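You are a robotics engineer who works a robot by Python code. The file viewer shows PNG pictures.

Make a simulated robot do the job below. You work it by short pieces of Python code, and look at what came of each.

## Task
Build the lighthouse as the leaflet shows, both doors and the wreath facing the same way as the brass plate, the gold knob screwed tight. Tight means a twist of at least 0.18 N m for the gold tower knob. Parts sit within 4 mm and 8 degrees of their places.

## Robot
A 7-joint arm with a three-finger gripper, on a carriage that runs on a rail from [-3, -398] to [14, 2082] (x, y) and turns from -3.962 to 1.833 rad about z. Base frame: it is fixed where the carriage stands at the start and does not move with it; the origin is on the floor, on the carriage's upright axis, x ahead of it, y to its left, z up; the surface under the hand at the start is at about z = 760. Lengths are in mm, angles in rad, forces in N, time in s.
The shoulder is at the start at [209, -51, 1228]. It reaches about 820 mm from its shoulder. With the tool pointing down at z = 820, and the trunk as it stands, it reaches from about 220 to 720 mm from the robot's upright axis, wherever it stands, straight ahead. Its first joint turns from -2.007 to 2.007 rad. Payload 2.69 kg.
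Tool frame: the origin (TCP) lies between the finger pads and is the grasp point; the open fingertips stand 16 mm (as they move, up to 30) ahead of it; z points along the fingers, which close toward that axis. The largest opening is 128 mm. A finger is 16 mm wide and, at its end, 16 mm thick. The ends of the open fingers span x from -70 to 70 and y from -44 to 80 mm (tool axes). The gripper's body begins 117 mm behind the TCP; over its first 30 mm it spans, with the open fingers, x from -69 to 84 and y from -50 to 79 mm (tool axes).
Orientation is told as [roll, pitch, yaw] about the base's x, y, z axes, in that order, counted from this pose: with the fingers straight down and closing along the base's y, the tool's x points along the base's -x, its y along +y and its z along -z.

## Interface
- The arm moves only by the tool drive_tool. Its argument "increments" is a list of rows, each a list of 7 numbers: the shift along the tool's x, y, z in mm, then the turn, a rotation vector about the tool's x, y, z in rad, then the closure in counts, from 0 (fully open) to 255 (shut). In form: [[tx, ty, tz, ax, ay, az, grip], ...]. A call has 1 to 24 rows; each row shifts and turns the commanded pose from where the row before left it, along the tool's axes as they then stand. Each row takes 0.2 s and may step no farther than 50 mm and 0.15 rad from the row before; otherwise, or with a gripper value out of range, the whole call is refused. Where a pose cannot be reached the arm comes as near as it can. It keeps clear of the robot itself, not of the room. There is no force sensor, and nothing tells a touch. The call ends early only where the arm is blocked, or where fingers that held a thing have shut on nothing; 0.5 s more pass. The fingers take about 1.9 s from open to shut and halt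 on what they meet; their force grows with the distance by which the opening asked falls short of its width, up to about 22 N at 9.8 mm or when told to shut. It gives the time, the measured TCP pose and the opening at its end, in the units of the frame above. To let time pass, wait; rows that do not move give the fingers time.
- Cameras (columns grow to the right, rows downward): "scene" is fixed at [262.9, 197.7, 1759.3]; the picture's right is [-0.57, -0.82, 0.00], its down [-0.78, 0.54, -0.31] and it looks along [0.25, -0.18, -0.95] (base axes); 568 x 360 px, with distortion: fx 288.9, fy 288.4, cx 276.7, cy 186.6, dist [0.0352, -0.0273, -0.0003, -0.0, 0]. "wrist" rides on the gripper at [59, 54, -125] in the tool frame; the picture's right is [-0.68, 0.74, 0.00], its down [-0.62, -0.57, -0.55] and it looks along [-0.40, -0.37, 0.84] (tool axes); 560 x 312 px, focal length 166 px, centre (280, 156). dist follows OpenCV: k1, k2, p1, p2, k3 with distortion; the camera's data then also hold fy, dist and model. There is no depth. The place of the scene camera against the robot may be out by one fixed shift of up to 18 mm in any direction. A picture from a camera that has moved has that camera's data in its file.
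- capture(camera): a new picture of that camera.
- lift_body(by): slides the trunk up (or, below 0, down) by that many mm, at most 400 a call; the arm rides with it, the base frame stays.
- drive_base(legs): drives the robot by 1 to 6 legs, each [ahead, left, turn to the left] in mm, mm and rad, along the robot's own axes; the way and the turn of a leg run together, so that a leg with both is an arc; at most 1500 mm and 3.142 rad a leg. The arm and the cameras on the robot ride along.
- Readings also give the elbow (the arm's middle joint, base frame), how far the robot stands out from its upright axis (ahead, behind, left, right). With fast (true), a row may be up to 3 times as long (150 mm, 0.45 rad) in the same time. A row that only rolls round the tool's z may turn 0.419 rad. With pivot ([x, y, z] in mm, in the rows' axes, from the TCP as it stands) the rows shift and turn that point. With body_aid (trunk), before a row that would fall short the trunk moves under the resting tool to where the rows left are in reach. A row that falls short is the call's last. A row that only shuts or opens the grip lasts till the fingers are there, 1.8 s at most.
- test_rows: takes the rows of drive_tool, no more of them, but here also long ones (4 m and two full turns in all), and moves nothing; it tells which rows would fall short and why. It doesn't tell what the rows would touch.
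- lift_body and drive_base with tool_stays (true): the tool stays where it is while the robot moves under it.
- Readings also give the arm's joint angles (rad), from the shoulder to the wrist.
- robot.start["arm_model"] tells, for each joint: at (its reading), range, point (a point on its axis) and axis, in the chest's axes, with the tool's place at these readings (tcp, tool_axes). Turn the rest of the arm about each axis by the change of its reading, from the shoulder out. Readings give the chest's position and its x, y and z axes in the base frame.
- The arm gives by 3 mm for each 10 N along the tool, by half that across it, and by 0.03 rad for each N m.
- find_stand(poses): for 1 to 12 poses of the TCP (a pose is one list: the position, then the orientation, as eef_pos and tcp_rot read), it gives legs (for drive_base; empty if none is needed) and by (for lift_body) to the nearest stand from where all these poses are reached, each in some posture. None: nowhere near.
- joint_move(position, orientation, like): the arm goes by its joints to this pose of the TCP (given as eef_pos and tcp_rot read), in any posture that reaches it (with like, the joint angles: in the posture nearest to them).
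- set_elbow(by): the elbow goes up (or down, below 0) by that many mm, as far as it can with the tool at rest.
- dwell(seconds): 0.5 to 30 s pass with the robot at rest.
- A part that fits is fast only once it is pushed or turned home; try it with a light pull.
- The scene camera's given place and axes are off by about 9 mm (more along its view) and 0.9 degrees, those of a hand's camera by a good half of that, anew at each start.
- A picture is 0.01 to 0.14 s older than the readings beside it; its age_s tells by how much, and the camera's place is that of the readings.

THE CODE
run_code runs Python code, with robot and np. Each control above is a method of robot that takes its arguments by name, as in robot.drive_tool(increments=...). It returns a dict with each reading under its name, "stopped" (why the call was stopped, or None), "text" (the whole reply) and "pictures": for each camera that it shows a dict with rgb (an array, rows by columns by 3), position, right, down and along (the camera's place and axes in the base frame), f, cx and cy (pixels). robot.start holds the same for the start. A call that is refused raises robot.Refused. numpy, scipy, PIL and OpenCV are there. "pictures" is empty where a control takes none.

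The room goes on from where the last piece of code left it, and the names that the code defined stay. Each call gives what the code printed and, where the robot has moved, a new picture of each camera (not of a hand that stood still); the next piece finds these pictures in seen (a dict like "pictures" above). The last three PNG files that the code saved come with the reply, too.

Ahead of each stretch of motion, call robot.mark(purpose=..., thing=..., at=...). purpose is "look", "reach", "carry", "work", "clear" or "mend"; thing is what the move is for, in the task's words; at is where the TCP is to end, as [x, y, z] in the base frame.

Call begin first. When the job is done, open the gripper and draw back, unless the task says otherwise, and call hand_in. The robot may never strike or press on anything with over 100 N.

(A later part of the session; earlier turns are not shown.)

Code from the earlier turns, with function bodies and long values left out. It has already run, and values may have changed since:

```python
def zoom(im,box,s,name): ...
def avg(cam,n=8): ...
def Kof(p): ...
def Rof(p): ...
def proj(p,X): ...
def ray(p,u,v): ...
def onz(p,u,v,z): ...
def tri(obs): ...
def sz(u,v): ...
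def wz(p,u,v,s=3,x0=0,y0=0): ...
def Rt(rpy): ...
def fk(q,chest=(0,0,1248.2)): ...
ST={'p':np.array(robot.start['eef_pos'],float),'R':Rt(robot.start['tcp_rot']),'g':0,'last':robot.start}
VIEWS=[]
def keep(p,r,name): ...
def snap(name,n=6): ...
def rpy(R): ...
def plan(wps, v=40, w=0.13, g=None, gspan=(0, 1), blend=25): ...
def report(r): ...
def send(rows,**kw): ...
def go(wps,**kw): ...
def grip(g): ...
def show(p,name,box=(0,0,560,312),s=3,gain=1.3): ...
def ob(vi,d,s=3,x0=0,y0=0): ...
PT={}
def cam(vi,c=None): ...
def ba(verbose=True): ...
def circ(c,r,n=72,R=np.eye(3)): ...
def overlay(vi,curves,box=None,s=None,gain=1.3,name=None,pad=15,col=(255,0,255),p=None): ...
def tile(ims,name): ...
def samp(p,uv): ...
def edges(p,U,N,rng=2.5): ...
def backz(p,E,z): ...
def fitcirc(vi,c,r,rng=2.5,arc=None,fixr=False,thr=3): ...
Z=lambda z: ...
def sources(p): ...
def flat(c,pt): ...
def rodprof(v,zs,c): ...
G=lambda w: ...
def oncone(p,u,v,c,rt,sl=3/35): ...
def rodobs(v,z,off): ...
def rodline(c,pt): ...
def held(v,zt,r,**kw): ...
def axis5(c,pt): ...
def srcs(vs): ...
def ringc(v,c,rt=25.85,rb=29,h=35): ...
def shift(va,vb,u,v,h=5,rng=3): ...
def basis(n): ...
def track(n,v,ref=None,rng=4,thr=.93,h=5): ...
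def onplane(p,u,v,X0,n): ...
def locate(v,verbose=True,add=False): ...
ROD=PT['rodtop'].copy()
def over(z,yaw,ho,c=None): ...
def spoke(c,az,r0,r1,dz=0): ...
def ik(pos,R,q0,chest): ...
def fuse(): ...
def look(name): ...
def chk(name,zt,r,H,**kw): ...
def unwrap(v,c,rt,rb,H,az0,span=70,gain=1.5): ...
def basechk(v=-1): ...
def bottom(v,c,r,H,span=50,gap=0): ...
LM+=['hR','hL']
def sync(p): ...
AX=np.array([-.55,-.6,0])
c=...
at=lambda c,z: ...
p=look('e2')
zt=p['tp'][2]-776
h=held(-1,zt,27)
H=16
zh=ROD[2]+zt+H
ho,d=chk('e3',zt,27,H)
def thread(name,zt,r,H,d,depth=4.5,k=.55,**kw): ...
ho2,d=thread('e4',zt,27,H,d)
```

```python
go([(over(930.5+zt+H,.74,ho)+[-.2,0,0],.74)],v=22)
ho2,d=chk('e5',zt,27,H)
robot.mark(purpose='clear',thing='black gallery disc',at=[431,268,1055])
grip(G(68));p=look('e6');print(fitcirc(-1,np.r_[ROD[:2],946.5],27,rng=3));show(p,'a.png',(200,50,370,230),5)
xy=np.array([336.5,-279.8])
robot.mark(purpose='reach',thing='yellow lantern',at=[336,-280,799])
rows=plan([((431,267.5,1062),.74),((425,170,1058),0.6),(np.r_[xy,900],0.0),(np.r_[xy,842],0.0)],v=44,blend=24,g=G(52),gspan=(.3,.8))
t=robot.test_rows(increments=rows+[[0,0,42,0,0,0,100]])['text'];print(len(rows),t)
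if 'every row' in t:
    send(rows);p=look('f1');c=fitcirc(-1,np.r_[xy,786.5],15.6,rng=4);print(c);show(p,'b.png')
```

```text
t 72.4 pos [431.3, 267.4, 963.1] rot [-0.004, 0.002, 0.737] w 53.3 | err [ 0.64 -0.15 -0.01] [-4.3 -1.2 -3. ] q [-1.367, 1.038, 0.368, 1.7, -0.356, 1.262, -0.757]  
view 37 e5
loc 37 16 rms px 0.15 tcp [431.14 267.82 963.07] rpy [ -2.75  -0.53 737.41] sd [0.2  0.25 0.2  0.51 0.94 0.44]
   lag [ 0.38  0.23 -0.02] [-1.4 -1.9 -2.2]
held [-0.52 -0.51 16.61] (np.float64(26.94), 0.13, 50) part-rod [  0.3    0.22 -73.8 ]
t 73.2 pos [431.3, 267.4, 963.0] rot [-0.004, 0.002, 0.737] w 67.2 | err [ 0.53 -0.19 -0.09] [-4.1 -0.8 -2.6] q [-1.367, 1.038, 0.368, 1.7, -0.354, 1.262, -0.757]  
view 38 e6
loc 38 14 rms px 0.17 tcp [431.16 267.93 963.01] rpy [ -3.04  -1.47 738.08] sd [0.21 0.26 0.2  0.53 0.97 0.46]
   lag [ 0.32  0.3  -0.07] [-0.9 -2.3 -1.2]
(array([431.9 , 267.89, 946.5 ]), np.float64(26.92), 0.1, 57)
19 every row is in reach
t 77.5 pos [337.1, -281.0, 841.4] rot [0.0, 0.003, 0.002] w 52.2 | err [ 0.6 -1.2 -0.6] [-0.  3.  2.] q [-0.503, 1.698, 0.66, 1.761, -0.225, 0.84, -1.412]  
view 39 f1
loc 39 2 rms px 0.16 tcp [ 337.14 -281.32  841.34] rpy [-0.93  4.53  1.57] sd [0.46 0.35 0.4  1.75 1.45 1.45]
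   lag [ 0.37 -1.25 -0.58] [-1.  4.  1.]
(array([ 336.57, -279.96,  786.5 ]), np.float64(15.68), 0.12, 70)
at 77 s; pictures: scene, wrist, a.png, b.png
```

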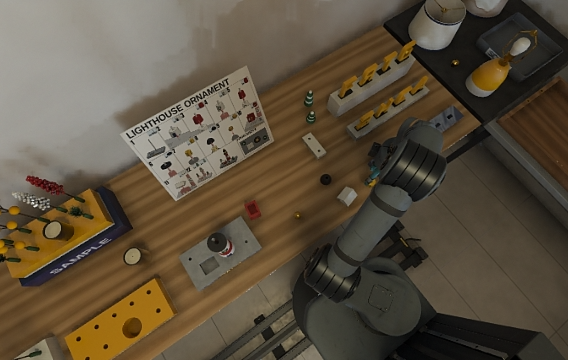

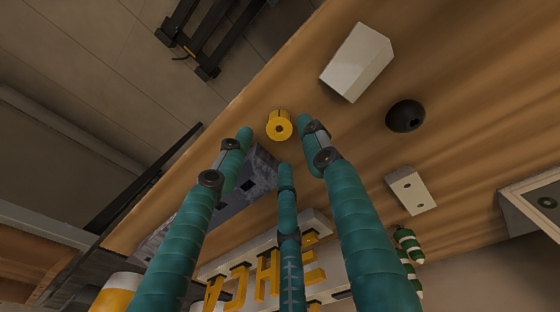

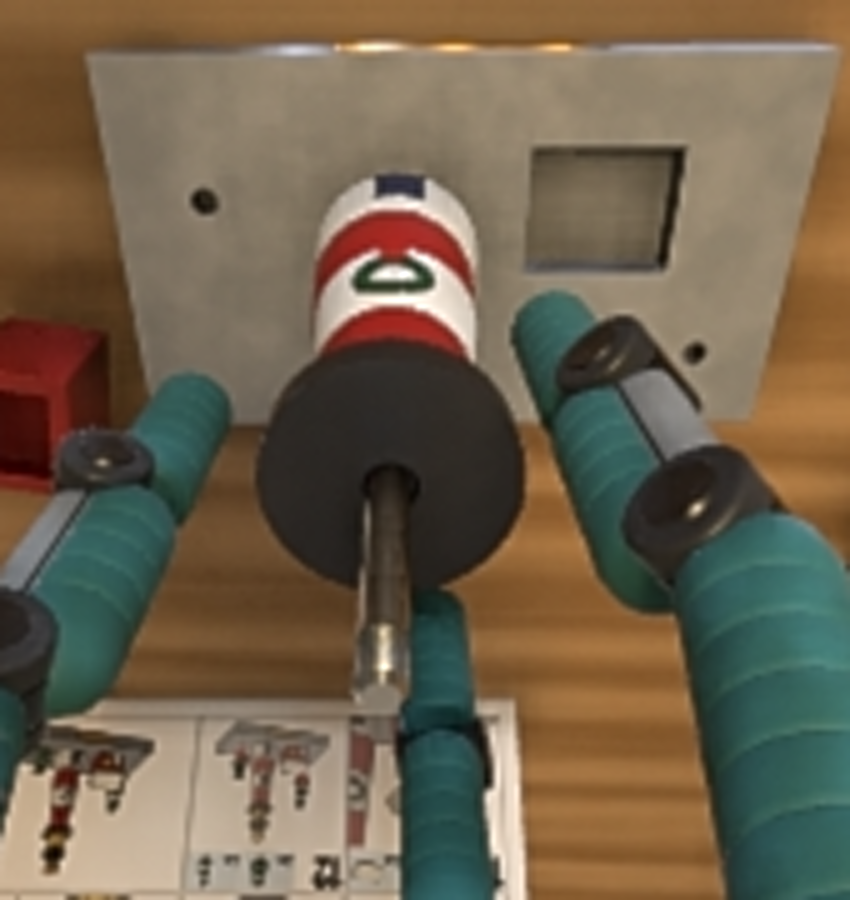

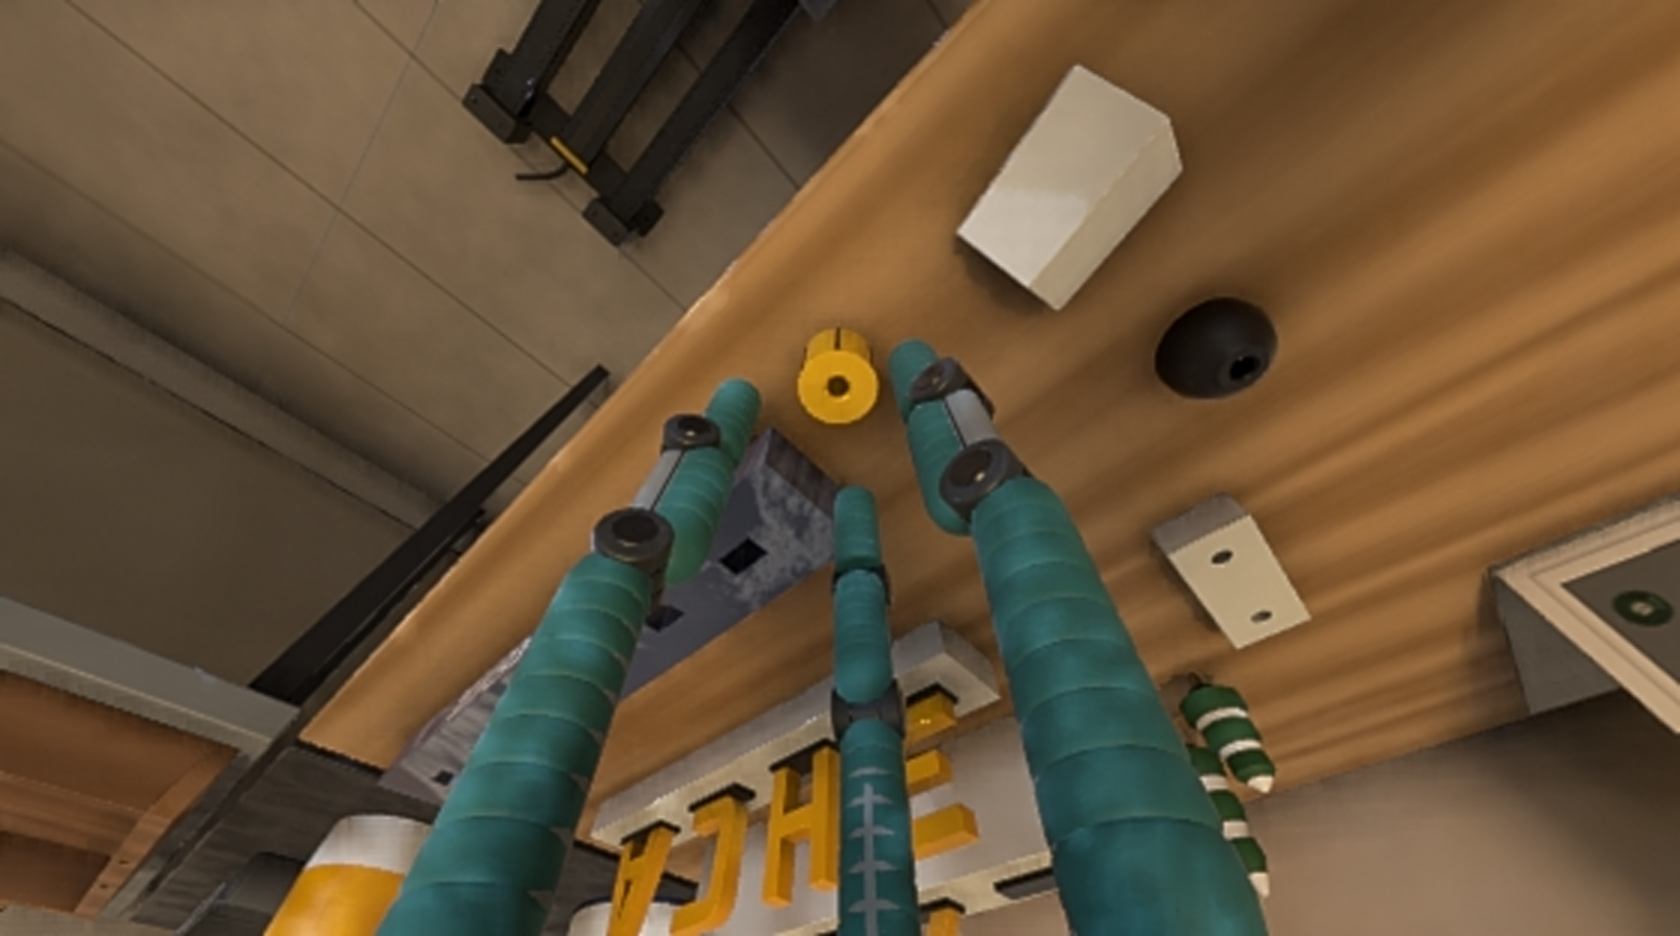

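```python
go([(over(797.5,0,AX,c[0]),0.)],v=24);grip(G(24));p=look('f2');zt=p['tp'][2]-786.5;h=held(-1,zt,15.6);print(h)
robot.mark(purpose='carry',thing='yellow lantern',at=[431,267,984])
H=26;zh=ROD[2]+zt+H
go([(ST['p']+[2,2,70],None),((420,185,zh+24),.65),(over(zh+22,.74,h[0]),.74),(over(zh+5,.74,h[0])+[.8,.3,0],.74)],blend=18,v=44)
ho,d=chk('f3',zt,15.6,H);basechk()
tile([overlay(v,ringc(v,ho,15.6,15.6,H),box=(230,70,330,185),s=6) for v in (-2,-1)],'a.png')
```

```text
t 78.7 pos [336.5, -279.5, 797.1] rot [-0.002, 0.003, 0.004] w 52.2 | err [ 0.48 -0.14 -0.4 ] [-2.  3.  4.] q [-0.527, 1.719, 0.766, 1.777, -0.185, 0.691, -1.368]  
t 79.4 pos [336.8, -279.8, 797.2] rot [-0.002, 0.003, 0.004] w 30.8 | err [ 0.78 -0.44 -0.3 ] [-2.  3.  4.] q [-0.525, 1.719, 0.766, 1.777, -0.185, 0.691, -1.368]  
view 40 f2
loc 40 4 rms px 0.19 tcp [ 337.14 -279.72  796.91] rpy [-2.54  3.95  3.21] sd [0.47 0.34 0.37 1.75 1.35 1.31]
   lag [ 0.76 -0.26 -0.55] [-2.5  3.5  2.5]
(array([-0.14, -0.2 , 10.41]), (np.float64(15.55), 0.12, 61), array([277.65, 149.64]))
t 83.5 pos [431.5, 270.5, 1045.1] rot [-0.001, 0.002, 0.739] w 30.8 | err [-0.7   2.63 -0.57] [-2.1  0.8 -1. ] q [-1.262, 0.906, 0.271, 1.491, -0.499, 1.655, -0.881]  
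view 41 f3
loc 41 29 rms px 0.11 tcp [ 431.31  269.91 1045.77] rpy [ -0.57   1.73 739.16] sd [0.23 0.23 0.2  0.46 0.82 0.39]
   lag [-0.74  1.7   0.14] [-1.3  0.9 -0.9]
held [-0.22 -0.24 10.41] (np.float64(15.54), 0.12, 61) part-rod [-0.03  2.31  5.1 ]
base [array([ 0.12, -0.02]), array([-0.18,  0.07])]
view -2 box (230, 70, 330, 185) s 6 size (600, 690)
view -1 box (230, 70, 330, 185) s 6 size (600, 690)
at 83 s; pictures: scene, wrist, a.png
```

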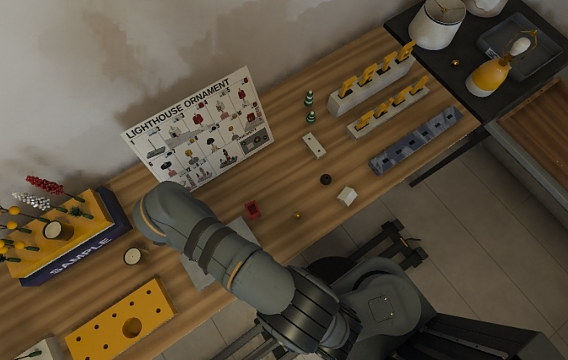

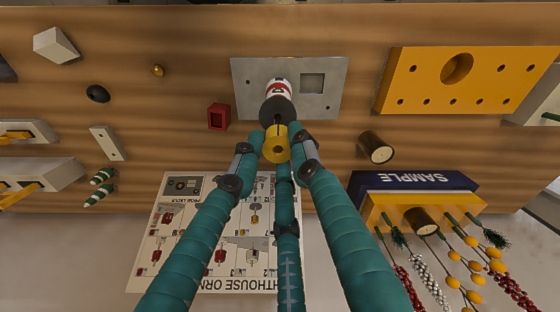

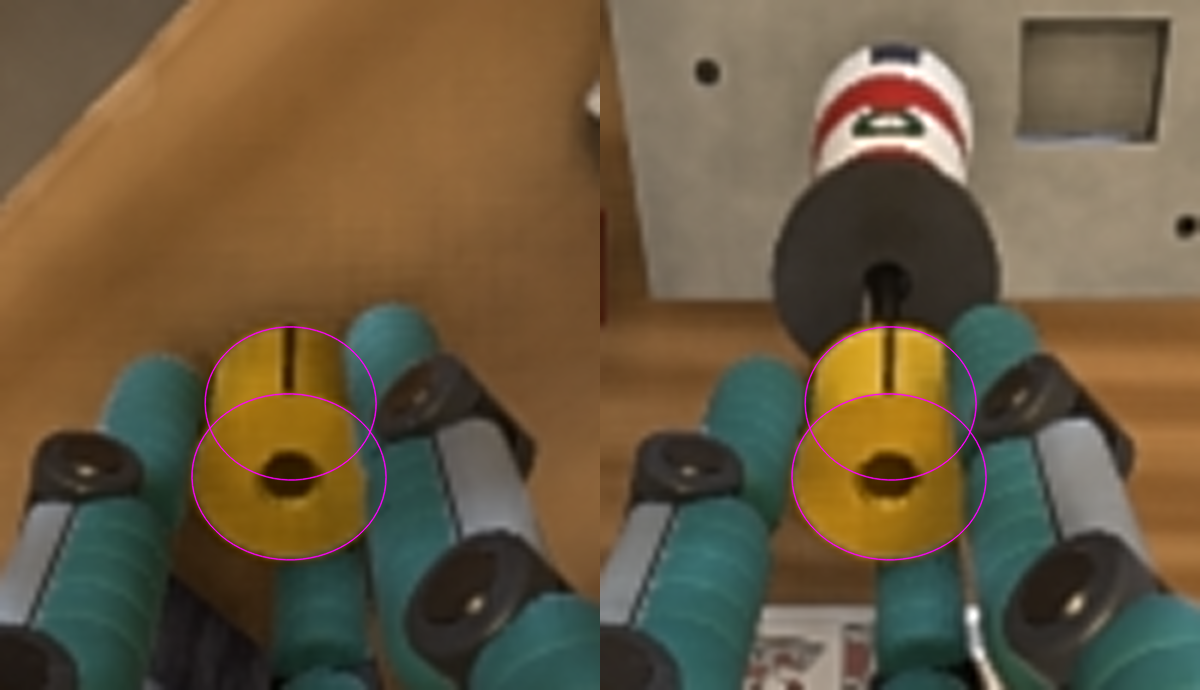

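```python
ho2,d=thread('f4',zt,15.6,H,d)
```

```text
t 84.5 pos [433.5, 267.5, 1036.5] rot [-0.003, 0.002, 0.739] w 30.8 | err [ 1.43  0.56 -0.23] [-3.3 -0.5 -1.1] q [-1.271, 0.925, 0.274, 1.524, -0.48, 1.606, -0.871]  
view 42 f4
loc 42 28 rms px 0.12 tcp [ 432.21  267.17 1036.51] rpy [ -0.08  -0.48 740.32] sd [0.23 0.23 0.21 0.46 0.82 0.4 ]
   lag [ 0.12  0.2  -0.19] [ 0.6 -0.4  0.2]
held [-0.22 -0.23 10.41] (np.float64(15.53), 0.13, 61) part-rod [ 0.9  -0.35 -4.15]
at 84 s; pictures: scene, wrist
```

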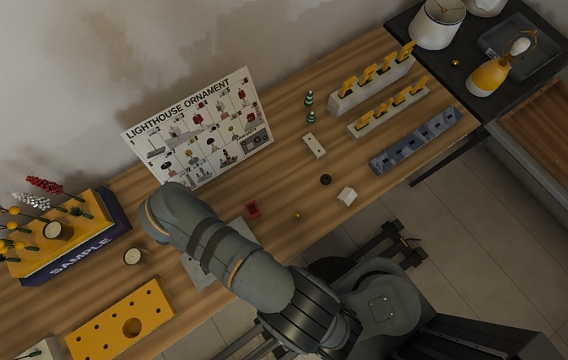

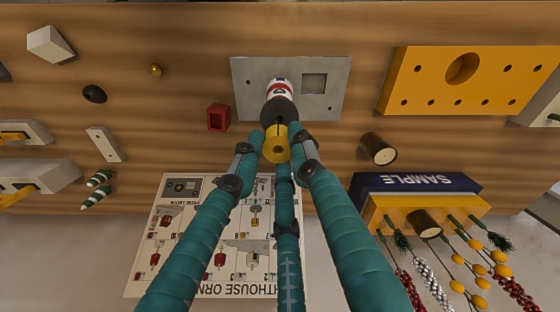

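```python
go([(over(946.5+zt+H,.74,ho)+[-.2,0,0],.74)],v=22)
ho2,d=chk('f5',zt,15.6,H)
robot.mark(purpose='clear',thing='yellow lantern',at=[431,268,1055])
grip(G(59));p=look('f6');print(fitcirc(-1,np.r_[ROD[:2],972.5],15.6,rng=3));show(p,'a.png',(200,50,370,230),5)
xy=PT['dome'][:2]
robot.mark(purpose='reach',thing='black dome',at=[438,-159,792])
rows=plan([((431.5,267.5,1062),.74),((433,175,1058),0.62),(np.r_[xy,890],0.2),(np.r_[xy,835],0.2)],v=44,blend=24)
t=robot.test_rows(increments=rows+[[0,0,42,0,0,0,100]])['text'];print(len(rows),t)
if 'every row' in t:
    send(rows);p=look('g1');c=fitcirc(-1,PT['dome'],5,rng=2.5);print(c);show(p,'b.png')
    overlay(-1,[circ(PT['dome'],5),circ(at(PT['dome'],760.3),20.5),circ(at(PT['dome'],768),20.5)],gain=2.5,name='c.png')
```

```text
t 85.7 pos [432.8, 266.9, 982.0] rot [-0.003, 0.002, 0.739] w 30.8 | err [ 1.68 -0.64 -0.91] [-3.6 -0.5 -1. ] q [-1.326, 0.995, 0.333, 1.663, -0.384, 1.353, -0.789]  
view 43 f5
loc 43 20 rms px 0.18 tcp [431.96 266.97 983.37] rpy [ -0.46  -1.03 740.05] sd [0.2  0.23 0.19 0.46 0.86 0.39]
   lag [ 0.71 -0.49  0.38] [ 0.3 -0.9  0.2]
held [-0.07 -0.3  10.41] (np.float64(15.41), 0.16, 57) part-rod [  0.61  -0.71 -57.3 ]
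t 86.7 pos [432.1, 266.2, 981.9] rot [-0.001, 0.0, 0.741] w 58.6 | err [ 0.85 -1.26 -1.09] [-0.8 -0.5  1.1] q [-1.328, 0.998, 0.333, 1.669, -0.38, 1.346, -0.787]  
view 44 f6
loc 44 20 rms px 0.15 tcp [432.13 266.73 982.09] rpy [ -0.56  -1.39 740.48] sd [0.2  0.23 0.19 0.47 0.9  0.39]
   lag [ 0.75 -0.62 -0.77] [ 0.5 -1.1  0.6]
(array([432.65, 266.79, 972.5 ]), np.float64(15.74), 0.16, 64)
16 every row is in reach
t 90.4 pos [436.8, -159.9, 833.7] rot [-0.003, -0.001, 0.2] w 58.6 | err [-0.98 -1.07 -1.3 ] [-2.7 -1.6 -0. ] q [-0.745, 1.539, 0.649, 1.829, -0.204, 0.77, -1.19]  
view 45 g1
loc 45 1 rms px 0.11 tcp [ 436.48 -159.42  832.66] rpy [ -1.57   0.37 199.17] sd [0.45 0.38 0.42 1.78 1.65 1.64]
   lag [-1.   -0.53 -1.92] [-1.9 -0.1 -0.5]
(array([ 438.67, -158.86,  782.73]), np.float64(5.56), 0.12, 59)
view -1 box (247, 93, 310, 156) s 11 size (693, 693)
at 90 s; pictures: scene, wrist, a.png, b.png, c.png
```

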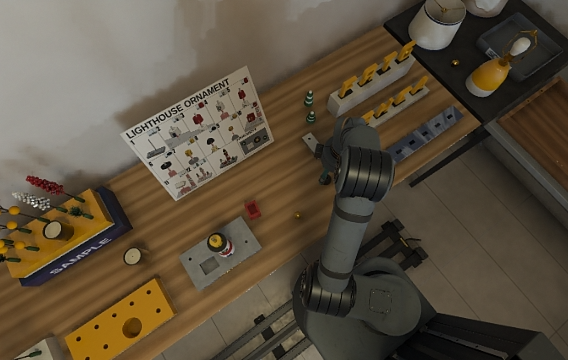

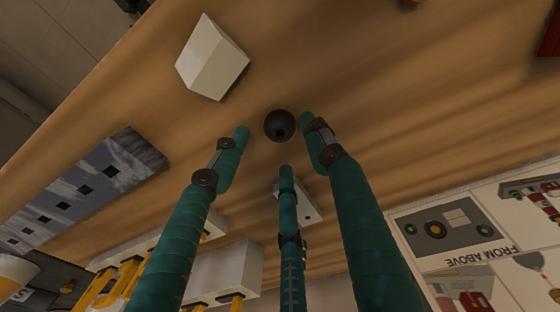

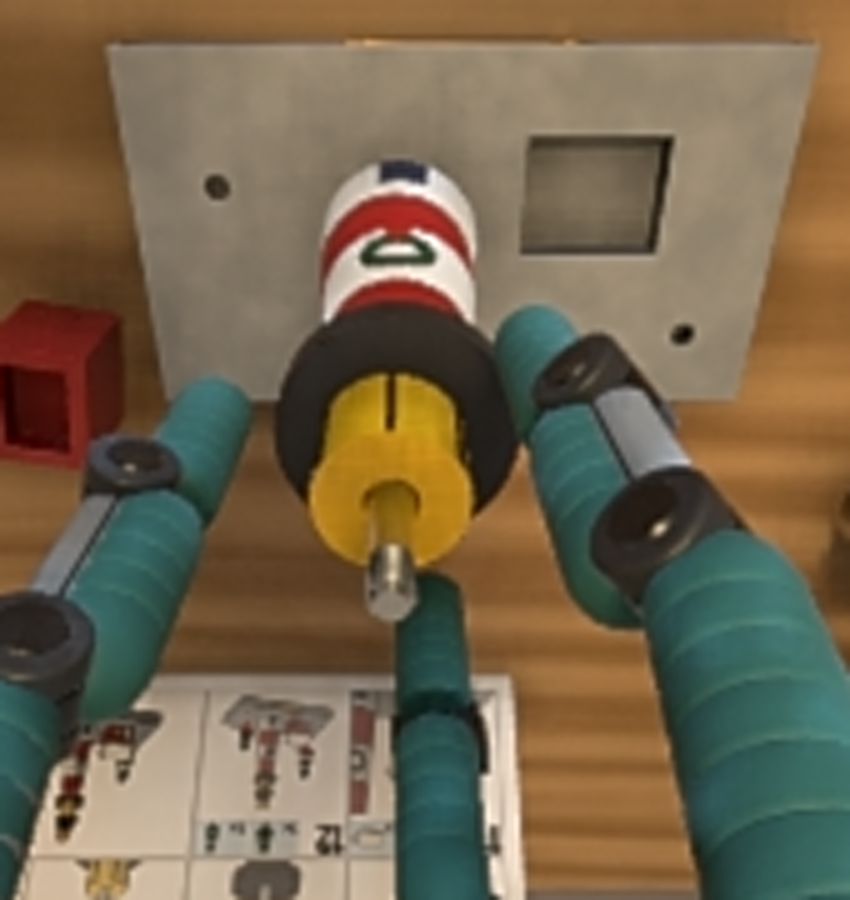

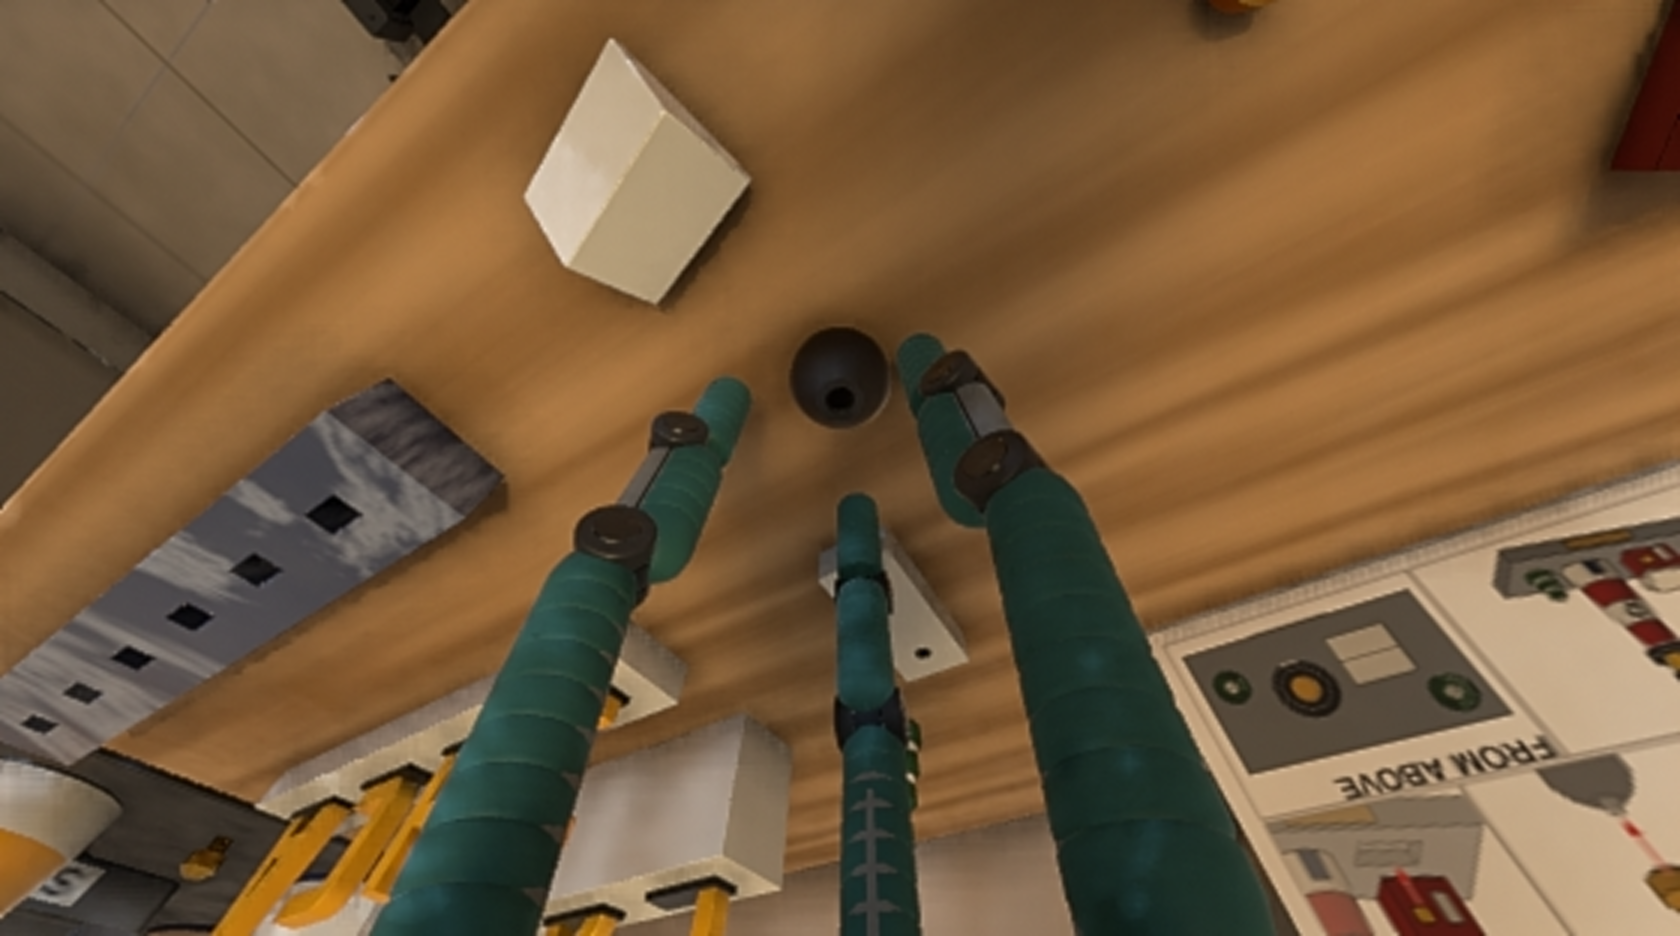

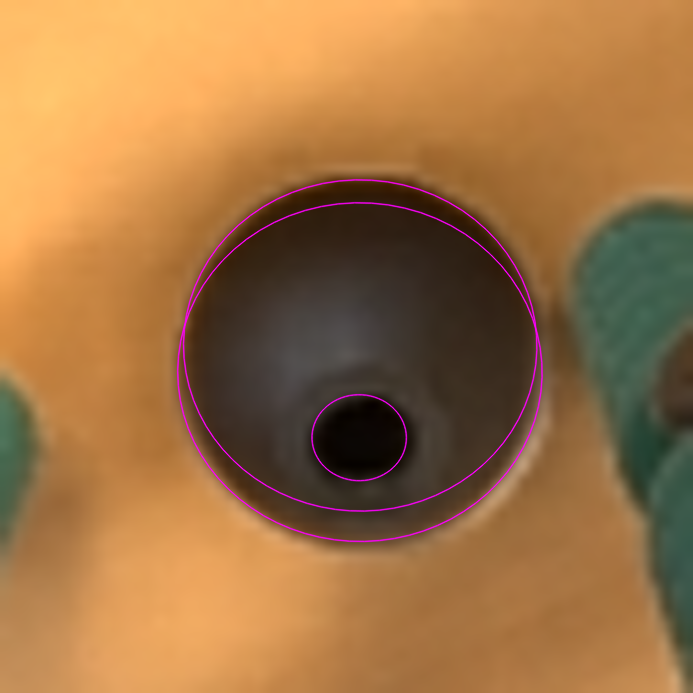

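```python
go([(over(792,.2,AX,np.array([438.4,-158.9])),.2)],v=22);grip(G(33.5));p=look('g2');zt=p['tp'][2]-782.7;h=held(-1,zt,5.5);print(h)
def domec(v,ho): 
    p=cam(v);C=p['tp']+p['tR']@ho;return [circ(C+p['tR']@Z(z),r,R=p['tR']) for z,r in ((0,5.5),(22.4,20.7))]
overlay(-1,domec(-1,h[0]),gain=2.5,name='a.png',pad=25);
```

```text
t 91.7 pos [438.0, -159.7, 792.4] rot [-0.003, 0.001, 0.2] w 58.6 | err [ 0.26 -1.28  0.4 ] [-3.1  0.4  0. ] q [-0.759, 1.546, 0.756, 1.829, -0.169, 0.646, -1.15]  
t 92.4 pos [438.1, -159.6, 792.3] rot [-0.003, 0.001, 0.2] w 41.0 | err [ 0.36 -1.18  0.3 ] [-3.1  0.4  0. ] q [-0.759, 1.546, 0.756, 1.829, -0.169, 0.646, -1.148]  
view 46 g2
loc 46 2 rms px 0.18 tcp [ 438.28 -158.99  791.73] rpy [ -1.27   2.52 200.03] sd [0.45 0.36 0.36 1.78 1.62 1.58]
   lag [ 0.46 -0.47 -0.26] [-1.6  2.  -0.1]
(array([-0.45, -0.32,  9.03]), (np.float64(4.55), 0.11, 66), array([277.75, 150.66]))
view -1 box (233, 96, 322, 180) s 7 size (623, 588)
at 92 s; pictures: scene, wrist, a.png
```

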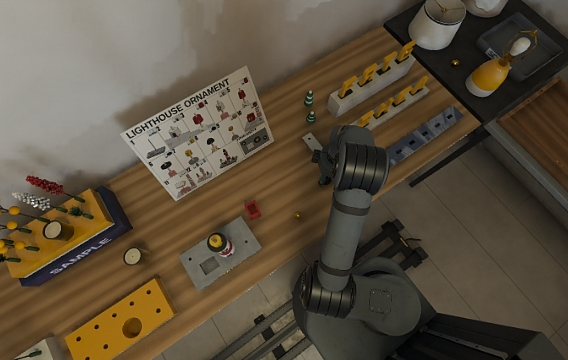

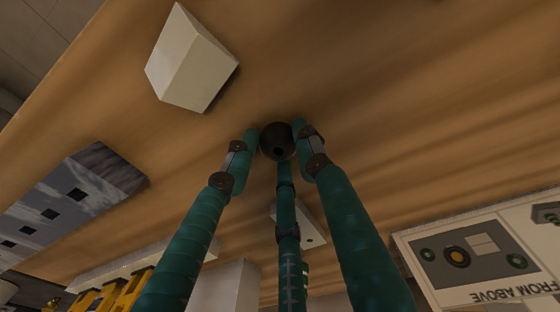

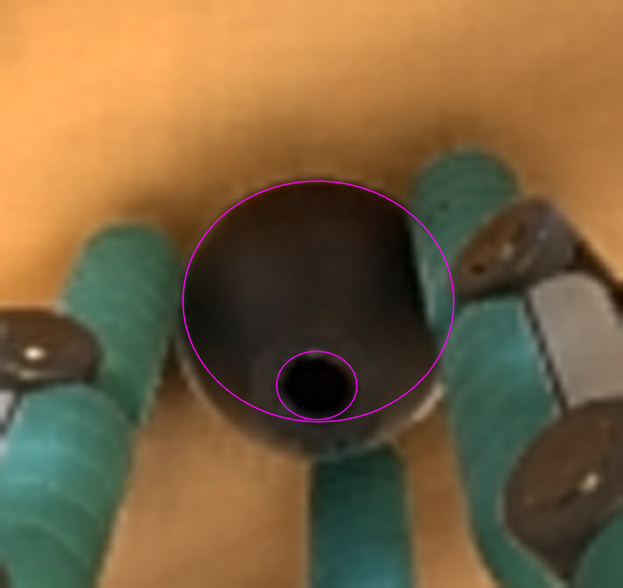

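```python
robot.mark(purpose='carry',thing='black dome',at=[431,267,1004])
H=22.3;zh=ROD[2]+zt+H
go([(ST['p']+[0,2,70],None),((433,185,zh+24),.65),(over(zh+22,.74,h[0]),.74),(over(zh+5,.74,h[0])+[.3,0,0],.74)],blend=18,v=42)
ho,d=chk('g3',zt,5,H);basechk()
tile([overlay(v,domec(v,ho),box=(230,70,330,185),s=6,gain=2) for v in (-2,-1)],'a.png')
```

```text
t 96.0 pos [433.2, 265.4, 1039.6] rot [-0.002, -0.002, 0.732] w 41.0 | err [ 1.81 -2.05 -1.  ] [-0.1 -2.8 -8. ] q [-1.26, 0.916, 0.271, 1.517, -0.483, 1.616, -0.871]  
view 47 g3
loc 47 30 rms px 0.12 tcp [ 433.08  266.64 1038.82] rpy [ -1.01  -1.2  735.15] sd [0.22 0.22 0.2  0.45 0.8  0.38]
   lag [ 1.35 -0.71 -1.5 ] [ 0.2 -1.5 -4.1]
held [-0.57 -0.32  9.03] (np.float64(4.4), 0.1, 71) part-rod [ 2.13 -0.73  3.22]
base [array([ 0.11, -0.19]), array([-0.38, -0.05])]
view -2 box (230, 70, 330, 185) s 6 size (600, 690)
view -1 box (230, 70, 330, 185) s 6 size (600, 690)
at 96 s; pictures: scene, wrist, a.png
```

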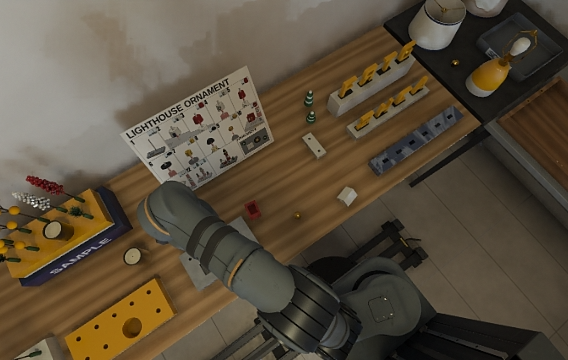

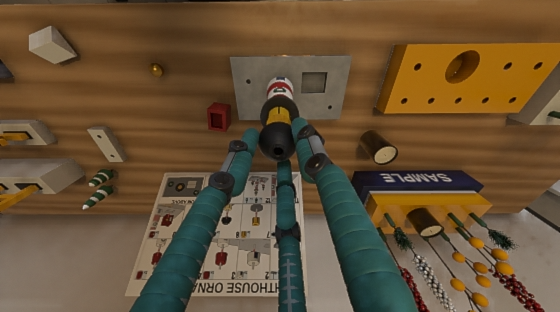

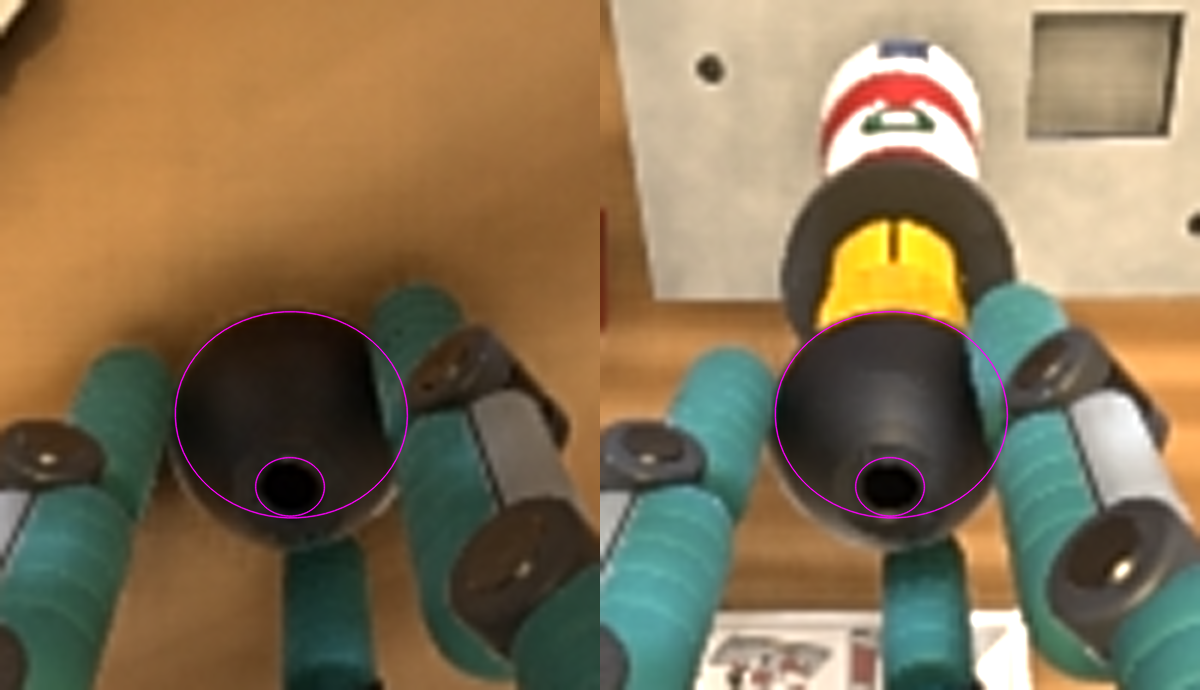

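```python
ho2,d=thread('g4',zt,5,H,d+[0,0,1],k=.7)
```

```text
t 97.1 pos [431.3, 266.9, 1032.1] rot [-0.001, -0.001, 0.734] w 41.0 | err [ 1.05 -0.96 -0.2 ] [ 0.1 -1.3 -5.3] q [-1.274, 0.929, 0.272, 1.546, -0.468, 1.578, -0.855]  
view 48 g4
loc 48 30 rms px 0.12 tcp [ 430.78  267.33 1032.28] rpy [ -1.    -1.9  735.51] sd [0.22 0.22 0.2  0.44 0.79 0.38]
   lag [ 0.42 -0.44 -0.03] [ 0.6 -1.7 -3.3]
held [-0.55 -0.35  9.04] (np.float64(4.38), 0.11, 72) part-rod [-0.15 -0.05 -3.31]
at 97 s; pictures: scene, wrist
```

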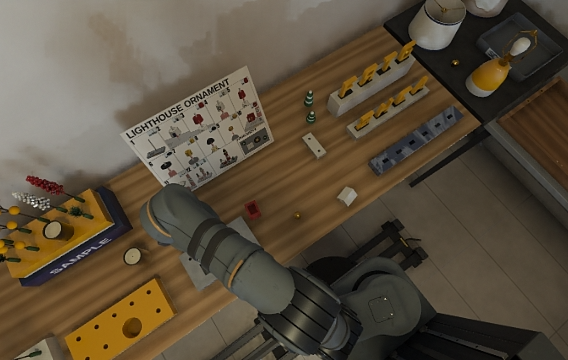

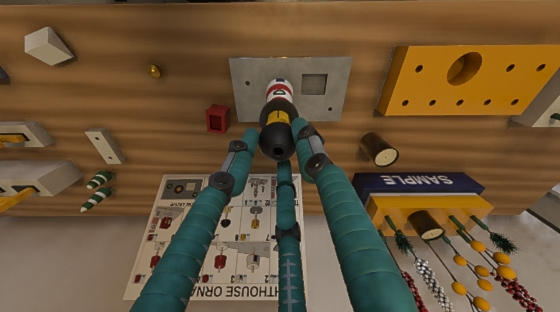

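```python
go([(over(972.5+zt+H,.74,ho)+[-.3,0.2,0],.74)],v=14)
ho2,d=chk('g5',zt,5,H)
robot.mark(purpose='clear',thing='black dome',at=[431,268,1055])
grip(G(54));p=look('g6');VD=len(VIEWS)-1
overlay(-1,[circ(ROD,3),circ(at(ROD,994.8),4)],box=(245,110,315,180),s=10,name='a.png')
k=PT['knob'];print(k)
tile([overlay(v,[circ(at(k,760.3),12),circ(at(k,772),12),at(k,780)],s=10,gain=2,pad=6) for v in (11,13,33,2,18)],'b.png')
tile([rodprof(v,np.arange(1008,985,-.03),ROD) for v in (11,24,31)],'c.png')
```

```text
t 98.2 pos [431.1, 267.7, 1004.4] rot [-0.001, 0.0, 0.732] w 41.0 | err [0.39 0.13 0.57] [-0.7 -0.7 -8. ] q [-1.304, 0.965, 0.302, 1.618, -0.417, 1.447, -0.81]  
view 49 g5
loc 49 22 rms px 0.15 tcp [ 431.09  267.86 1004.76] rpy [  0.24  -2.82 734.93] sd [0.21 0.24 0.2  0.46 0.85 0.4 ]
   lag [0.27 0.27 0.77] [ 1.8 -1.6 -4.5]
held [ 0.78 -0.63  9.03] (np.float64(3.93), 0.12, 48) part-rod [ -0.65  -0.58 -30.83]
t 99.0 pos [430.9, 267.8, 1004.3] rot [-0.002, 0.001, 0.74] w 54.2 | err [0.08 0.21 0.3 ] [-2.4 -0.3  0.6] q [-1.304, 0.963, 0.302, 1.62, -0.417, 1.445, -0.815]  
view 50 g6
loc 50 22 rms px 0.14 tcp [ 431.1   267.87 1004.22] rpy [ -1.26  -1.73 740.83] sd [0.22 0.24 0.2  0.48 0.88 0.41]
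   lag [0.26 0.24 0.19] [-0.  -1.6  1.3]
view -1 box (245, 110, 315, 180) s 10 size (700, 700)
[388.21   5.32 769.99]
view 11 box (65, 49, 107, 82) s 10 size (420, 330)
view 13 box (283, 35, 316, 71) s 10 size (330, 360)
view 33 box (228, 155, 258, 185) s 10 size (300, 300)
view 2 box (354, 49, 384, 77) s 10 size (300, 280)
view 18 box (71, 65, 111, 97) s 10 size (400, 320)
at 99 s; pictures: scene, wrist, a.png, b.png, c.png
```

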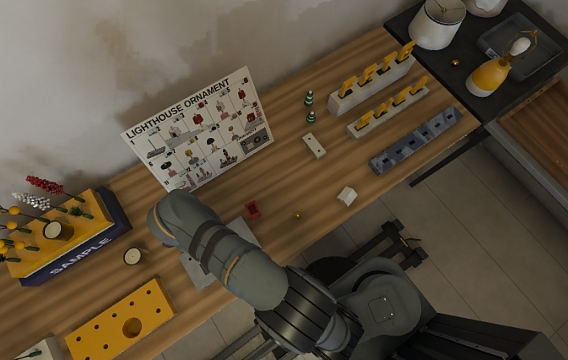

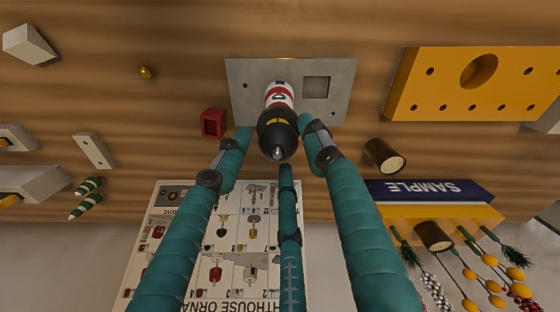

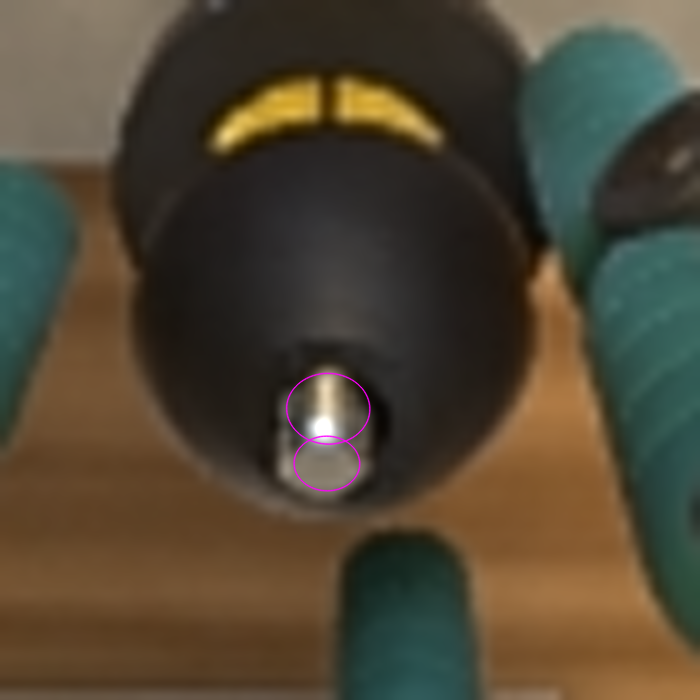

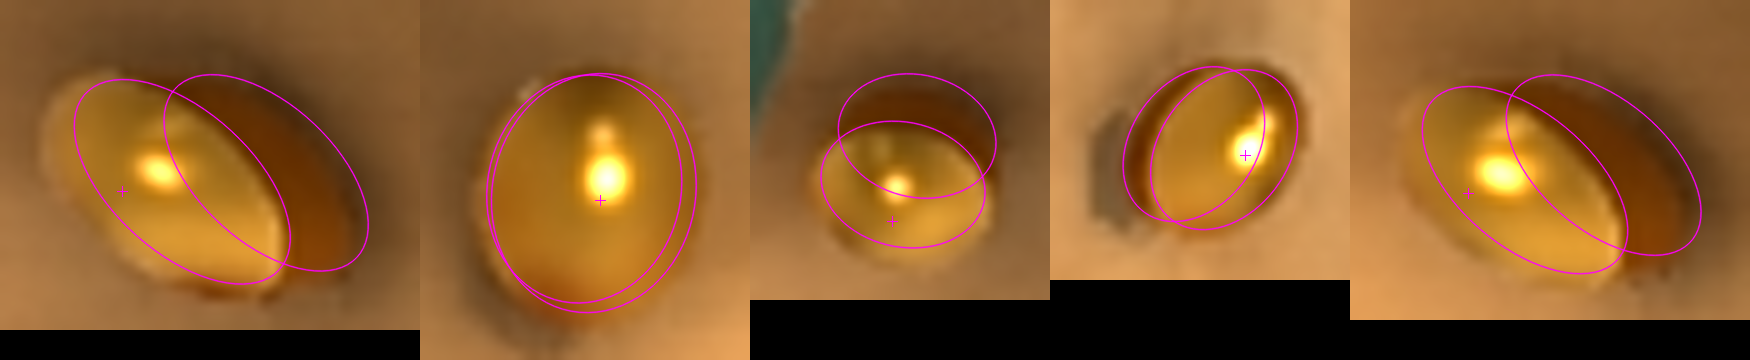

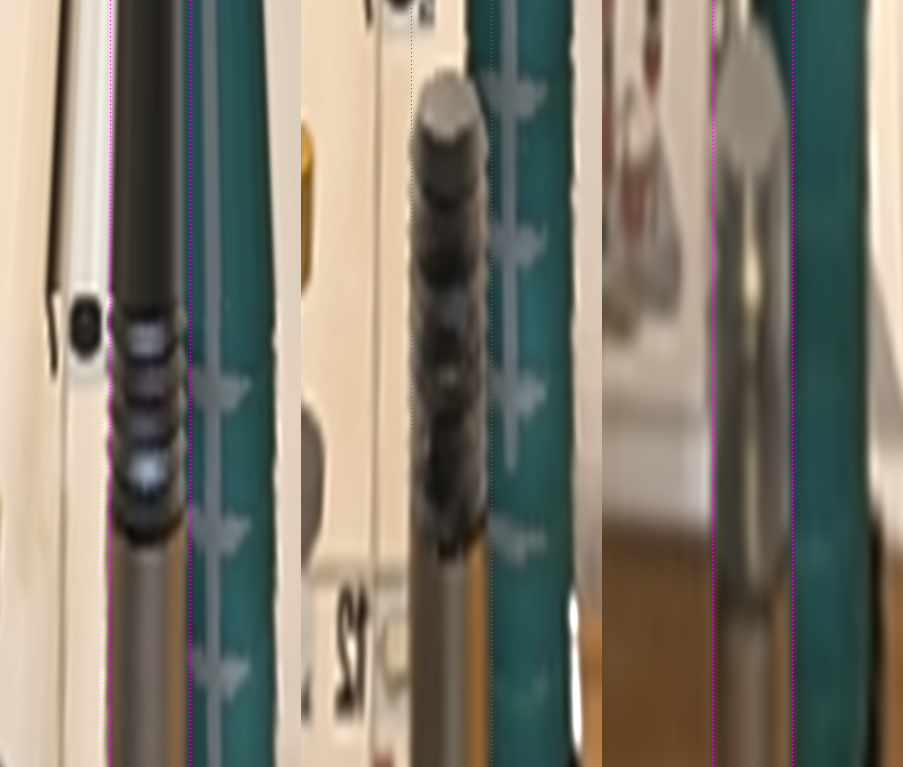

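```python
xy=PT['knob'][:2]
robot.mark(purpose='reach',thing='gold knob',at=[388,5,792])
rows=plan([((431.5,267.5,1062),.8),((418,180,1055),1.05),(np.r_[xy,890],1.75),(np.r_[xy,832],1.75)],v=44,blend=22,g=G(46),gspan=(.3,.8))
t=robot.test_rows(increments=rows+[[0,0,40,0,0,0,100]])['text'];print(len(rows),t)
if 'every row' in t:
    send(rows);p=look('h1');show(p,'b.png')
    overlay(-1,[circ(at(k,760.3),12),circ(at(k,772),12.5)],gain=2,name='c.png')
```

```text
12 every row is in reach
t 101.9 pos [391.5, 4.5, 834.4] rot [-0.001, 0.003, 1.751] w 45.9 | err [ 3.29 -0.82  2.4 ] [-2.8 -1.5  1. ] q [-0.993, 1.468, 0.436, 2.304, -0.126, 0.461, -2.335]  
view 51 h1
loc 51 1 rms px 0.09 tcp [390.98   4.16 833.56] rpy [  -0.91    3.84 1750.87] sd [0.47 0.39 0.42 1.74 1.39 1.37]
   lag [ 2.28 -0.91  1.27] [-3.  -1.1  0.5]
view -1 box (255, 99, 306, 151) s 13 size (663, 676)
at 102 s; pictures: scene, wrist, b.png, c.png
```

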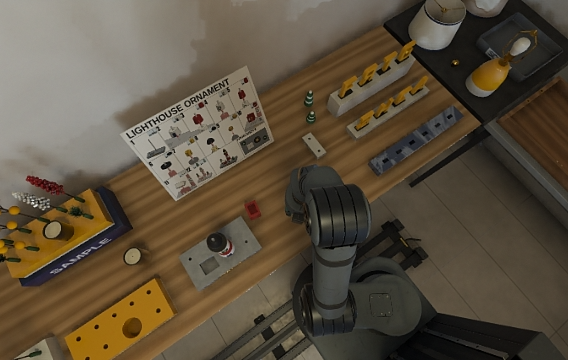

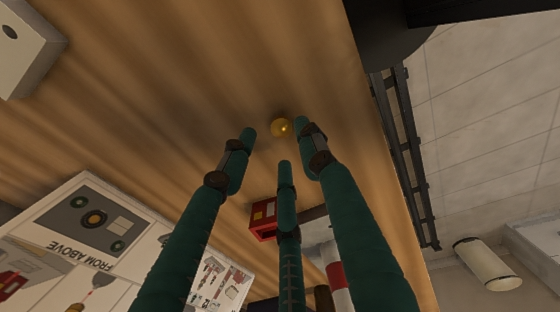

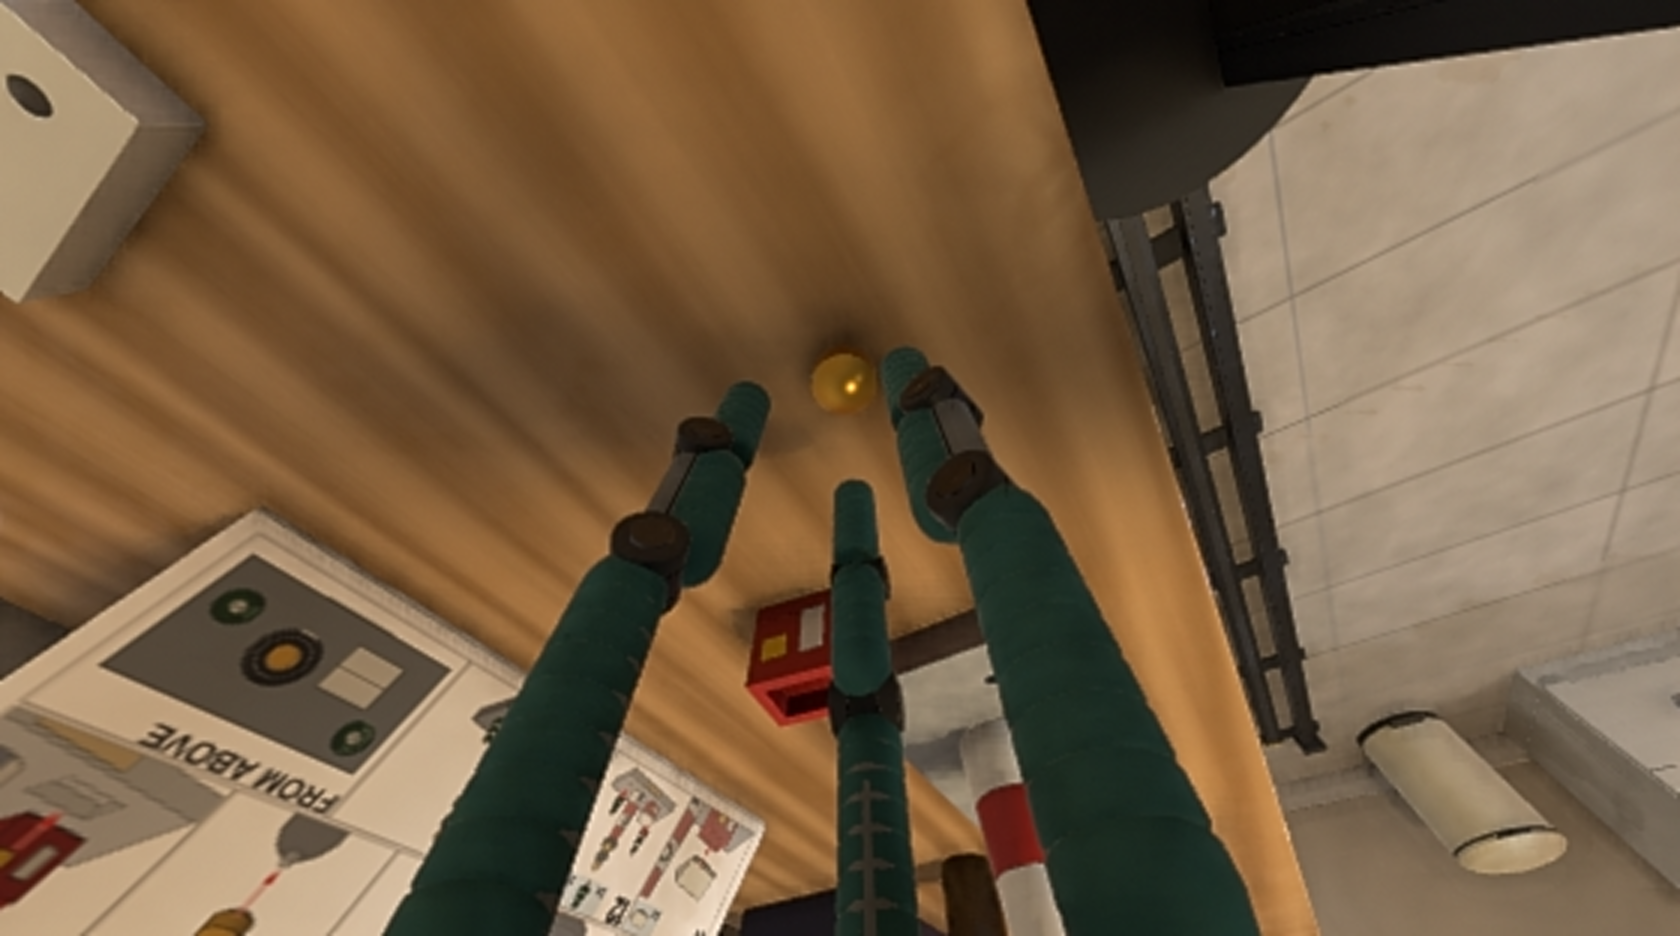

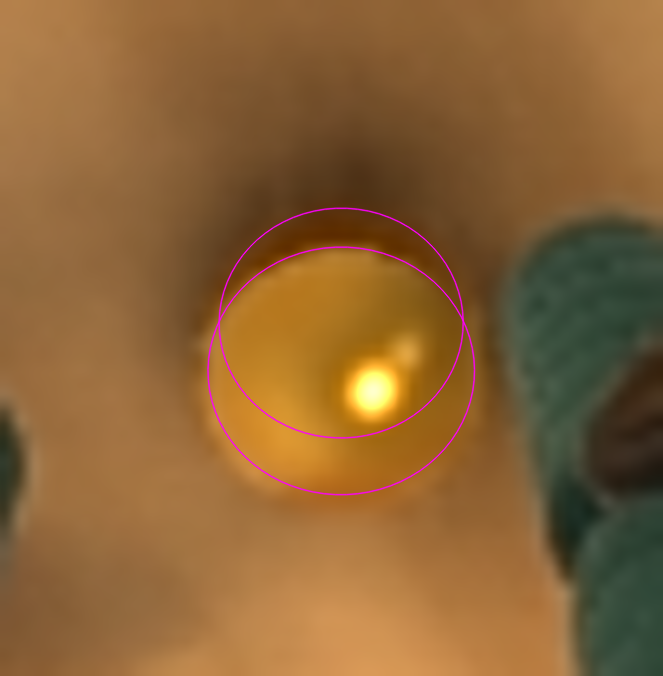

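```python
go([(over(792,1.75,AX,k)+[-.7,.3,0],1.75)],v=22,g=G(40));grip(G(16.5));p=look('h2');zb=p['tp'][2]-760.3
def knobc(v,ho,zb):
    p=cam(v);return [circ(p['tp']+p['tR']@np.r_[ho[:2],z],r,R=p['tR']) for z,r in ((zb,11.5),(zb-12.5,12.7))]
print(zb);overlay(-1,knobc(-1,AX,zb),gain=2,name='a.png',pad=22);
```

```text
t 103.2 pos [386.5, 4.8, 792.8] rot [-0.001, 0.003, 1.749] w 40.8 | err [-0.52 -0.17  0.8 ] [-2.8 -1.5 -1. ] q [-1.021, 1.501, 0.581, 2.323, -0.084, 0.271, -2.281]  
t 103.9 pos [386.5, 4.8, 792.6] rot [-0.001, 0.003, 1.749] w 25.5 | err [-0.52 -0.17  0.6 ] [-2.8 -1.5 -1. ] q [-1.021, 1.501, 0.581, 2.323, -0.084, 0.271, -2.281]  
view 52 h2
loc 52 1 rms px 0.03 tcp [386.69   4.96 792.11] rpy [   0.56    3.62 1749.67] sd [0.48 0.38 0.4  1.75 1.38 1.33]
   lag [-0.28  0.04  0.05] [-3.3 -0.1 -0.3]
31.81499625960157
view -1 box (243, 107, 312, 177) s 10 size (690, 700)
at 104 s; pictures: scene, wrist, a.png
```

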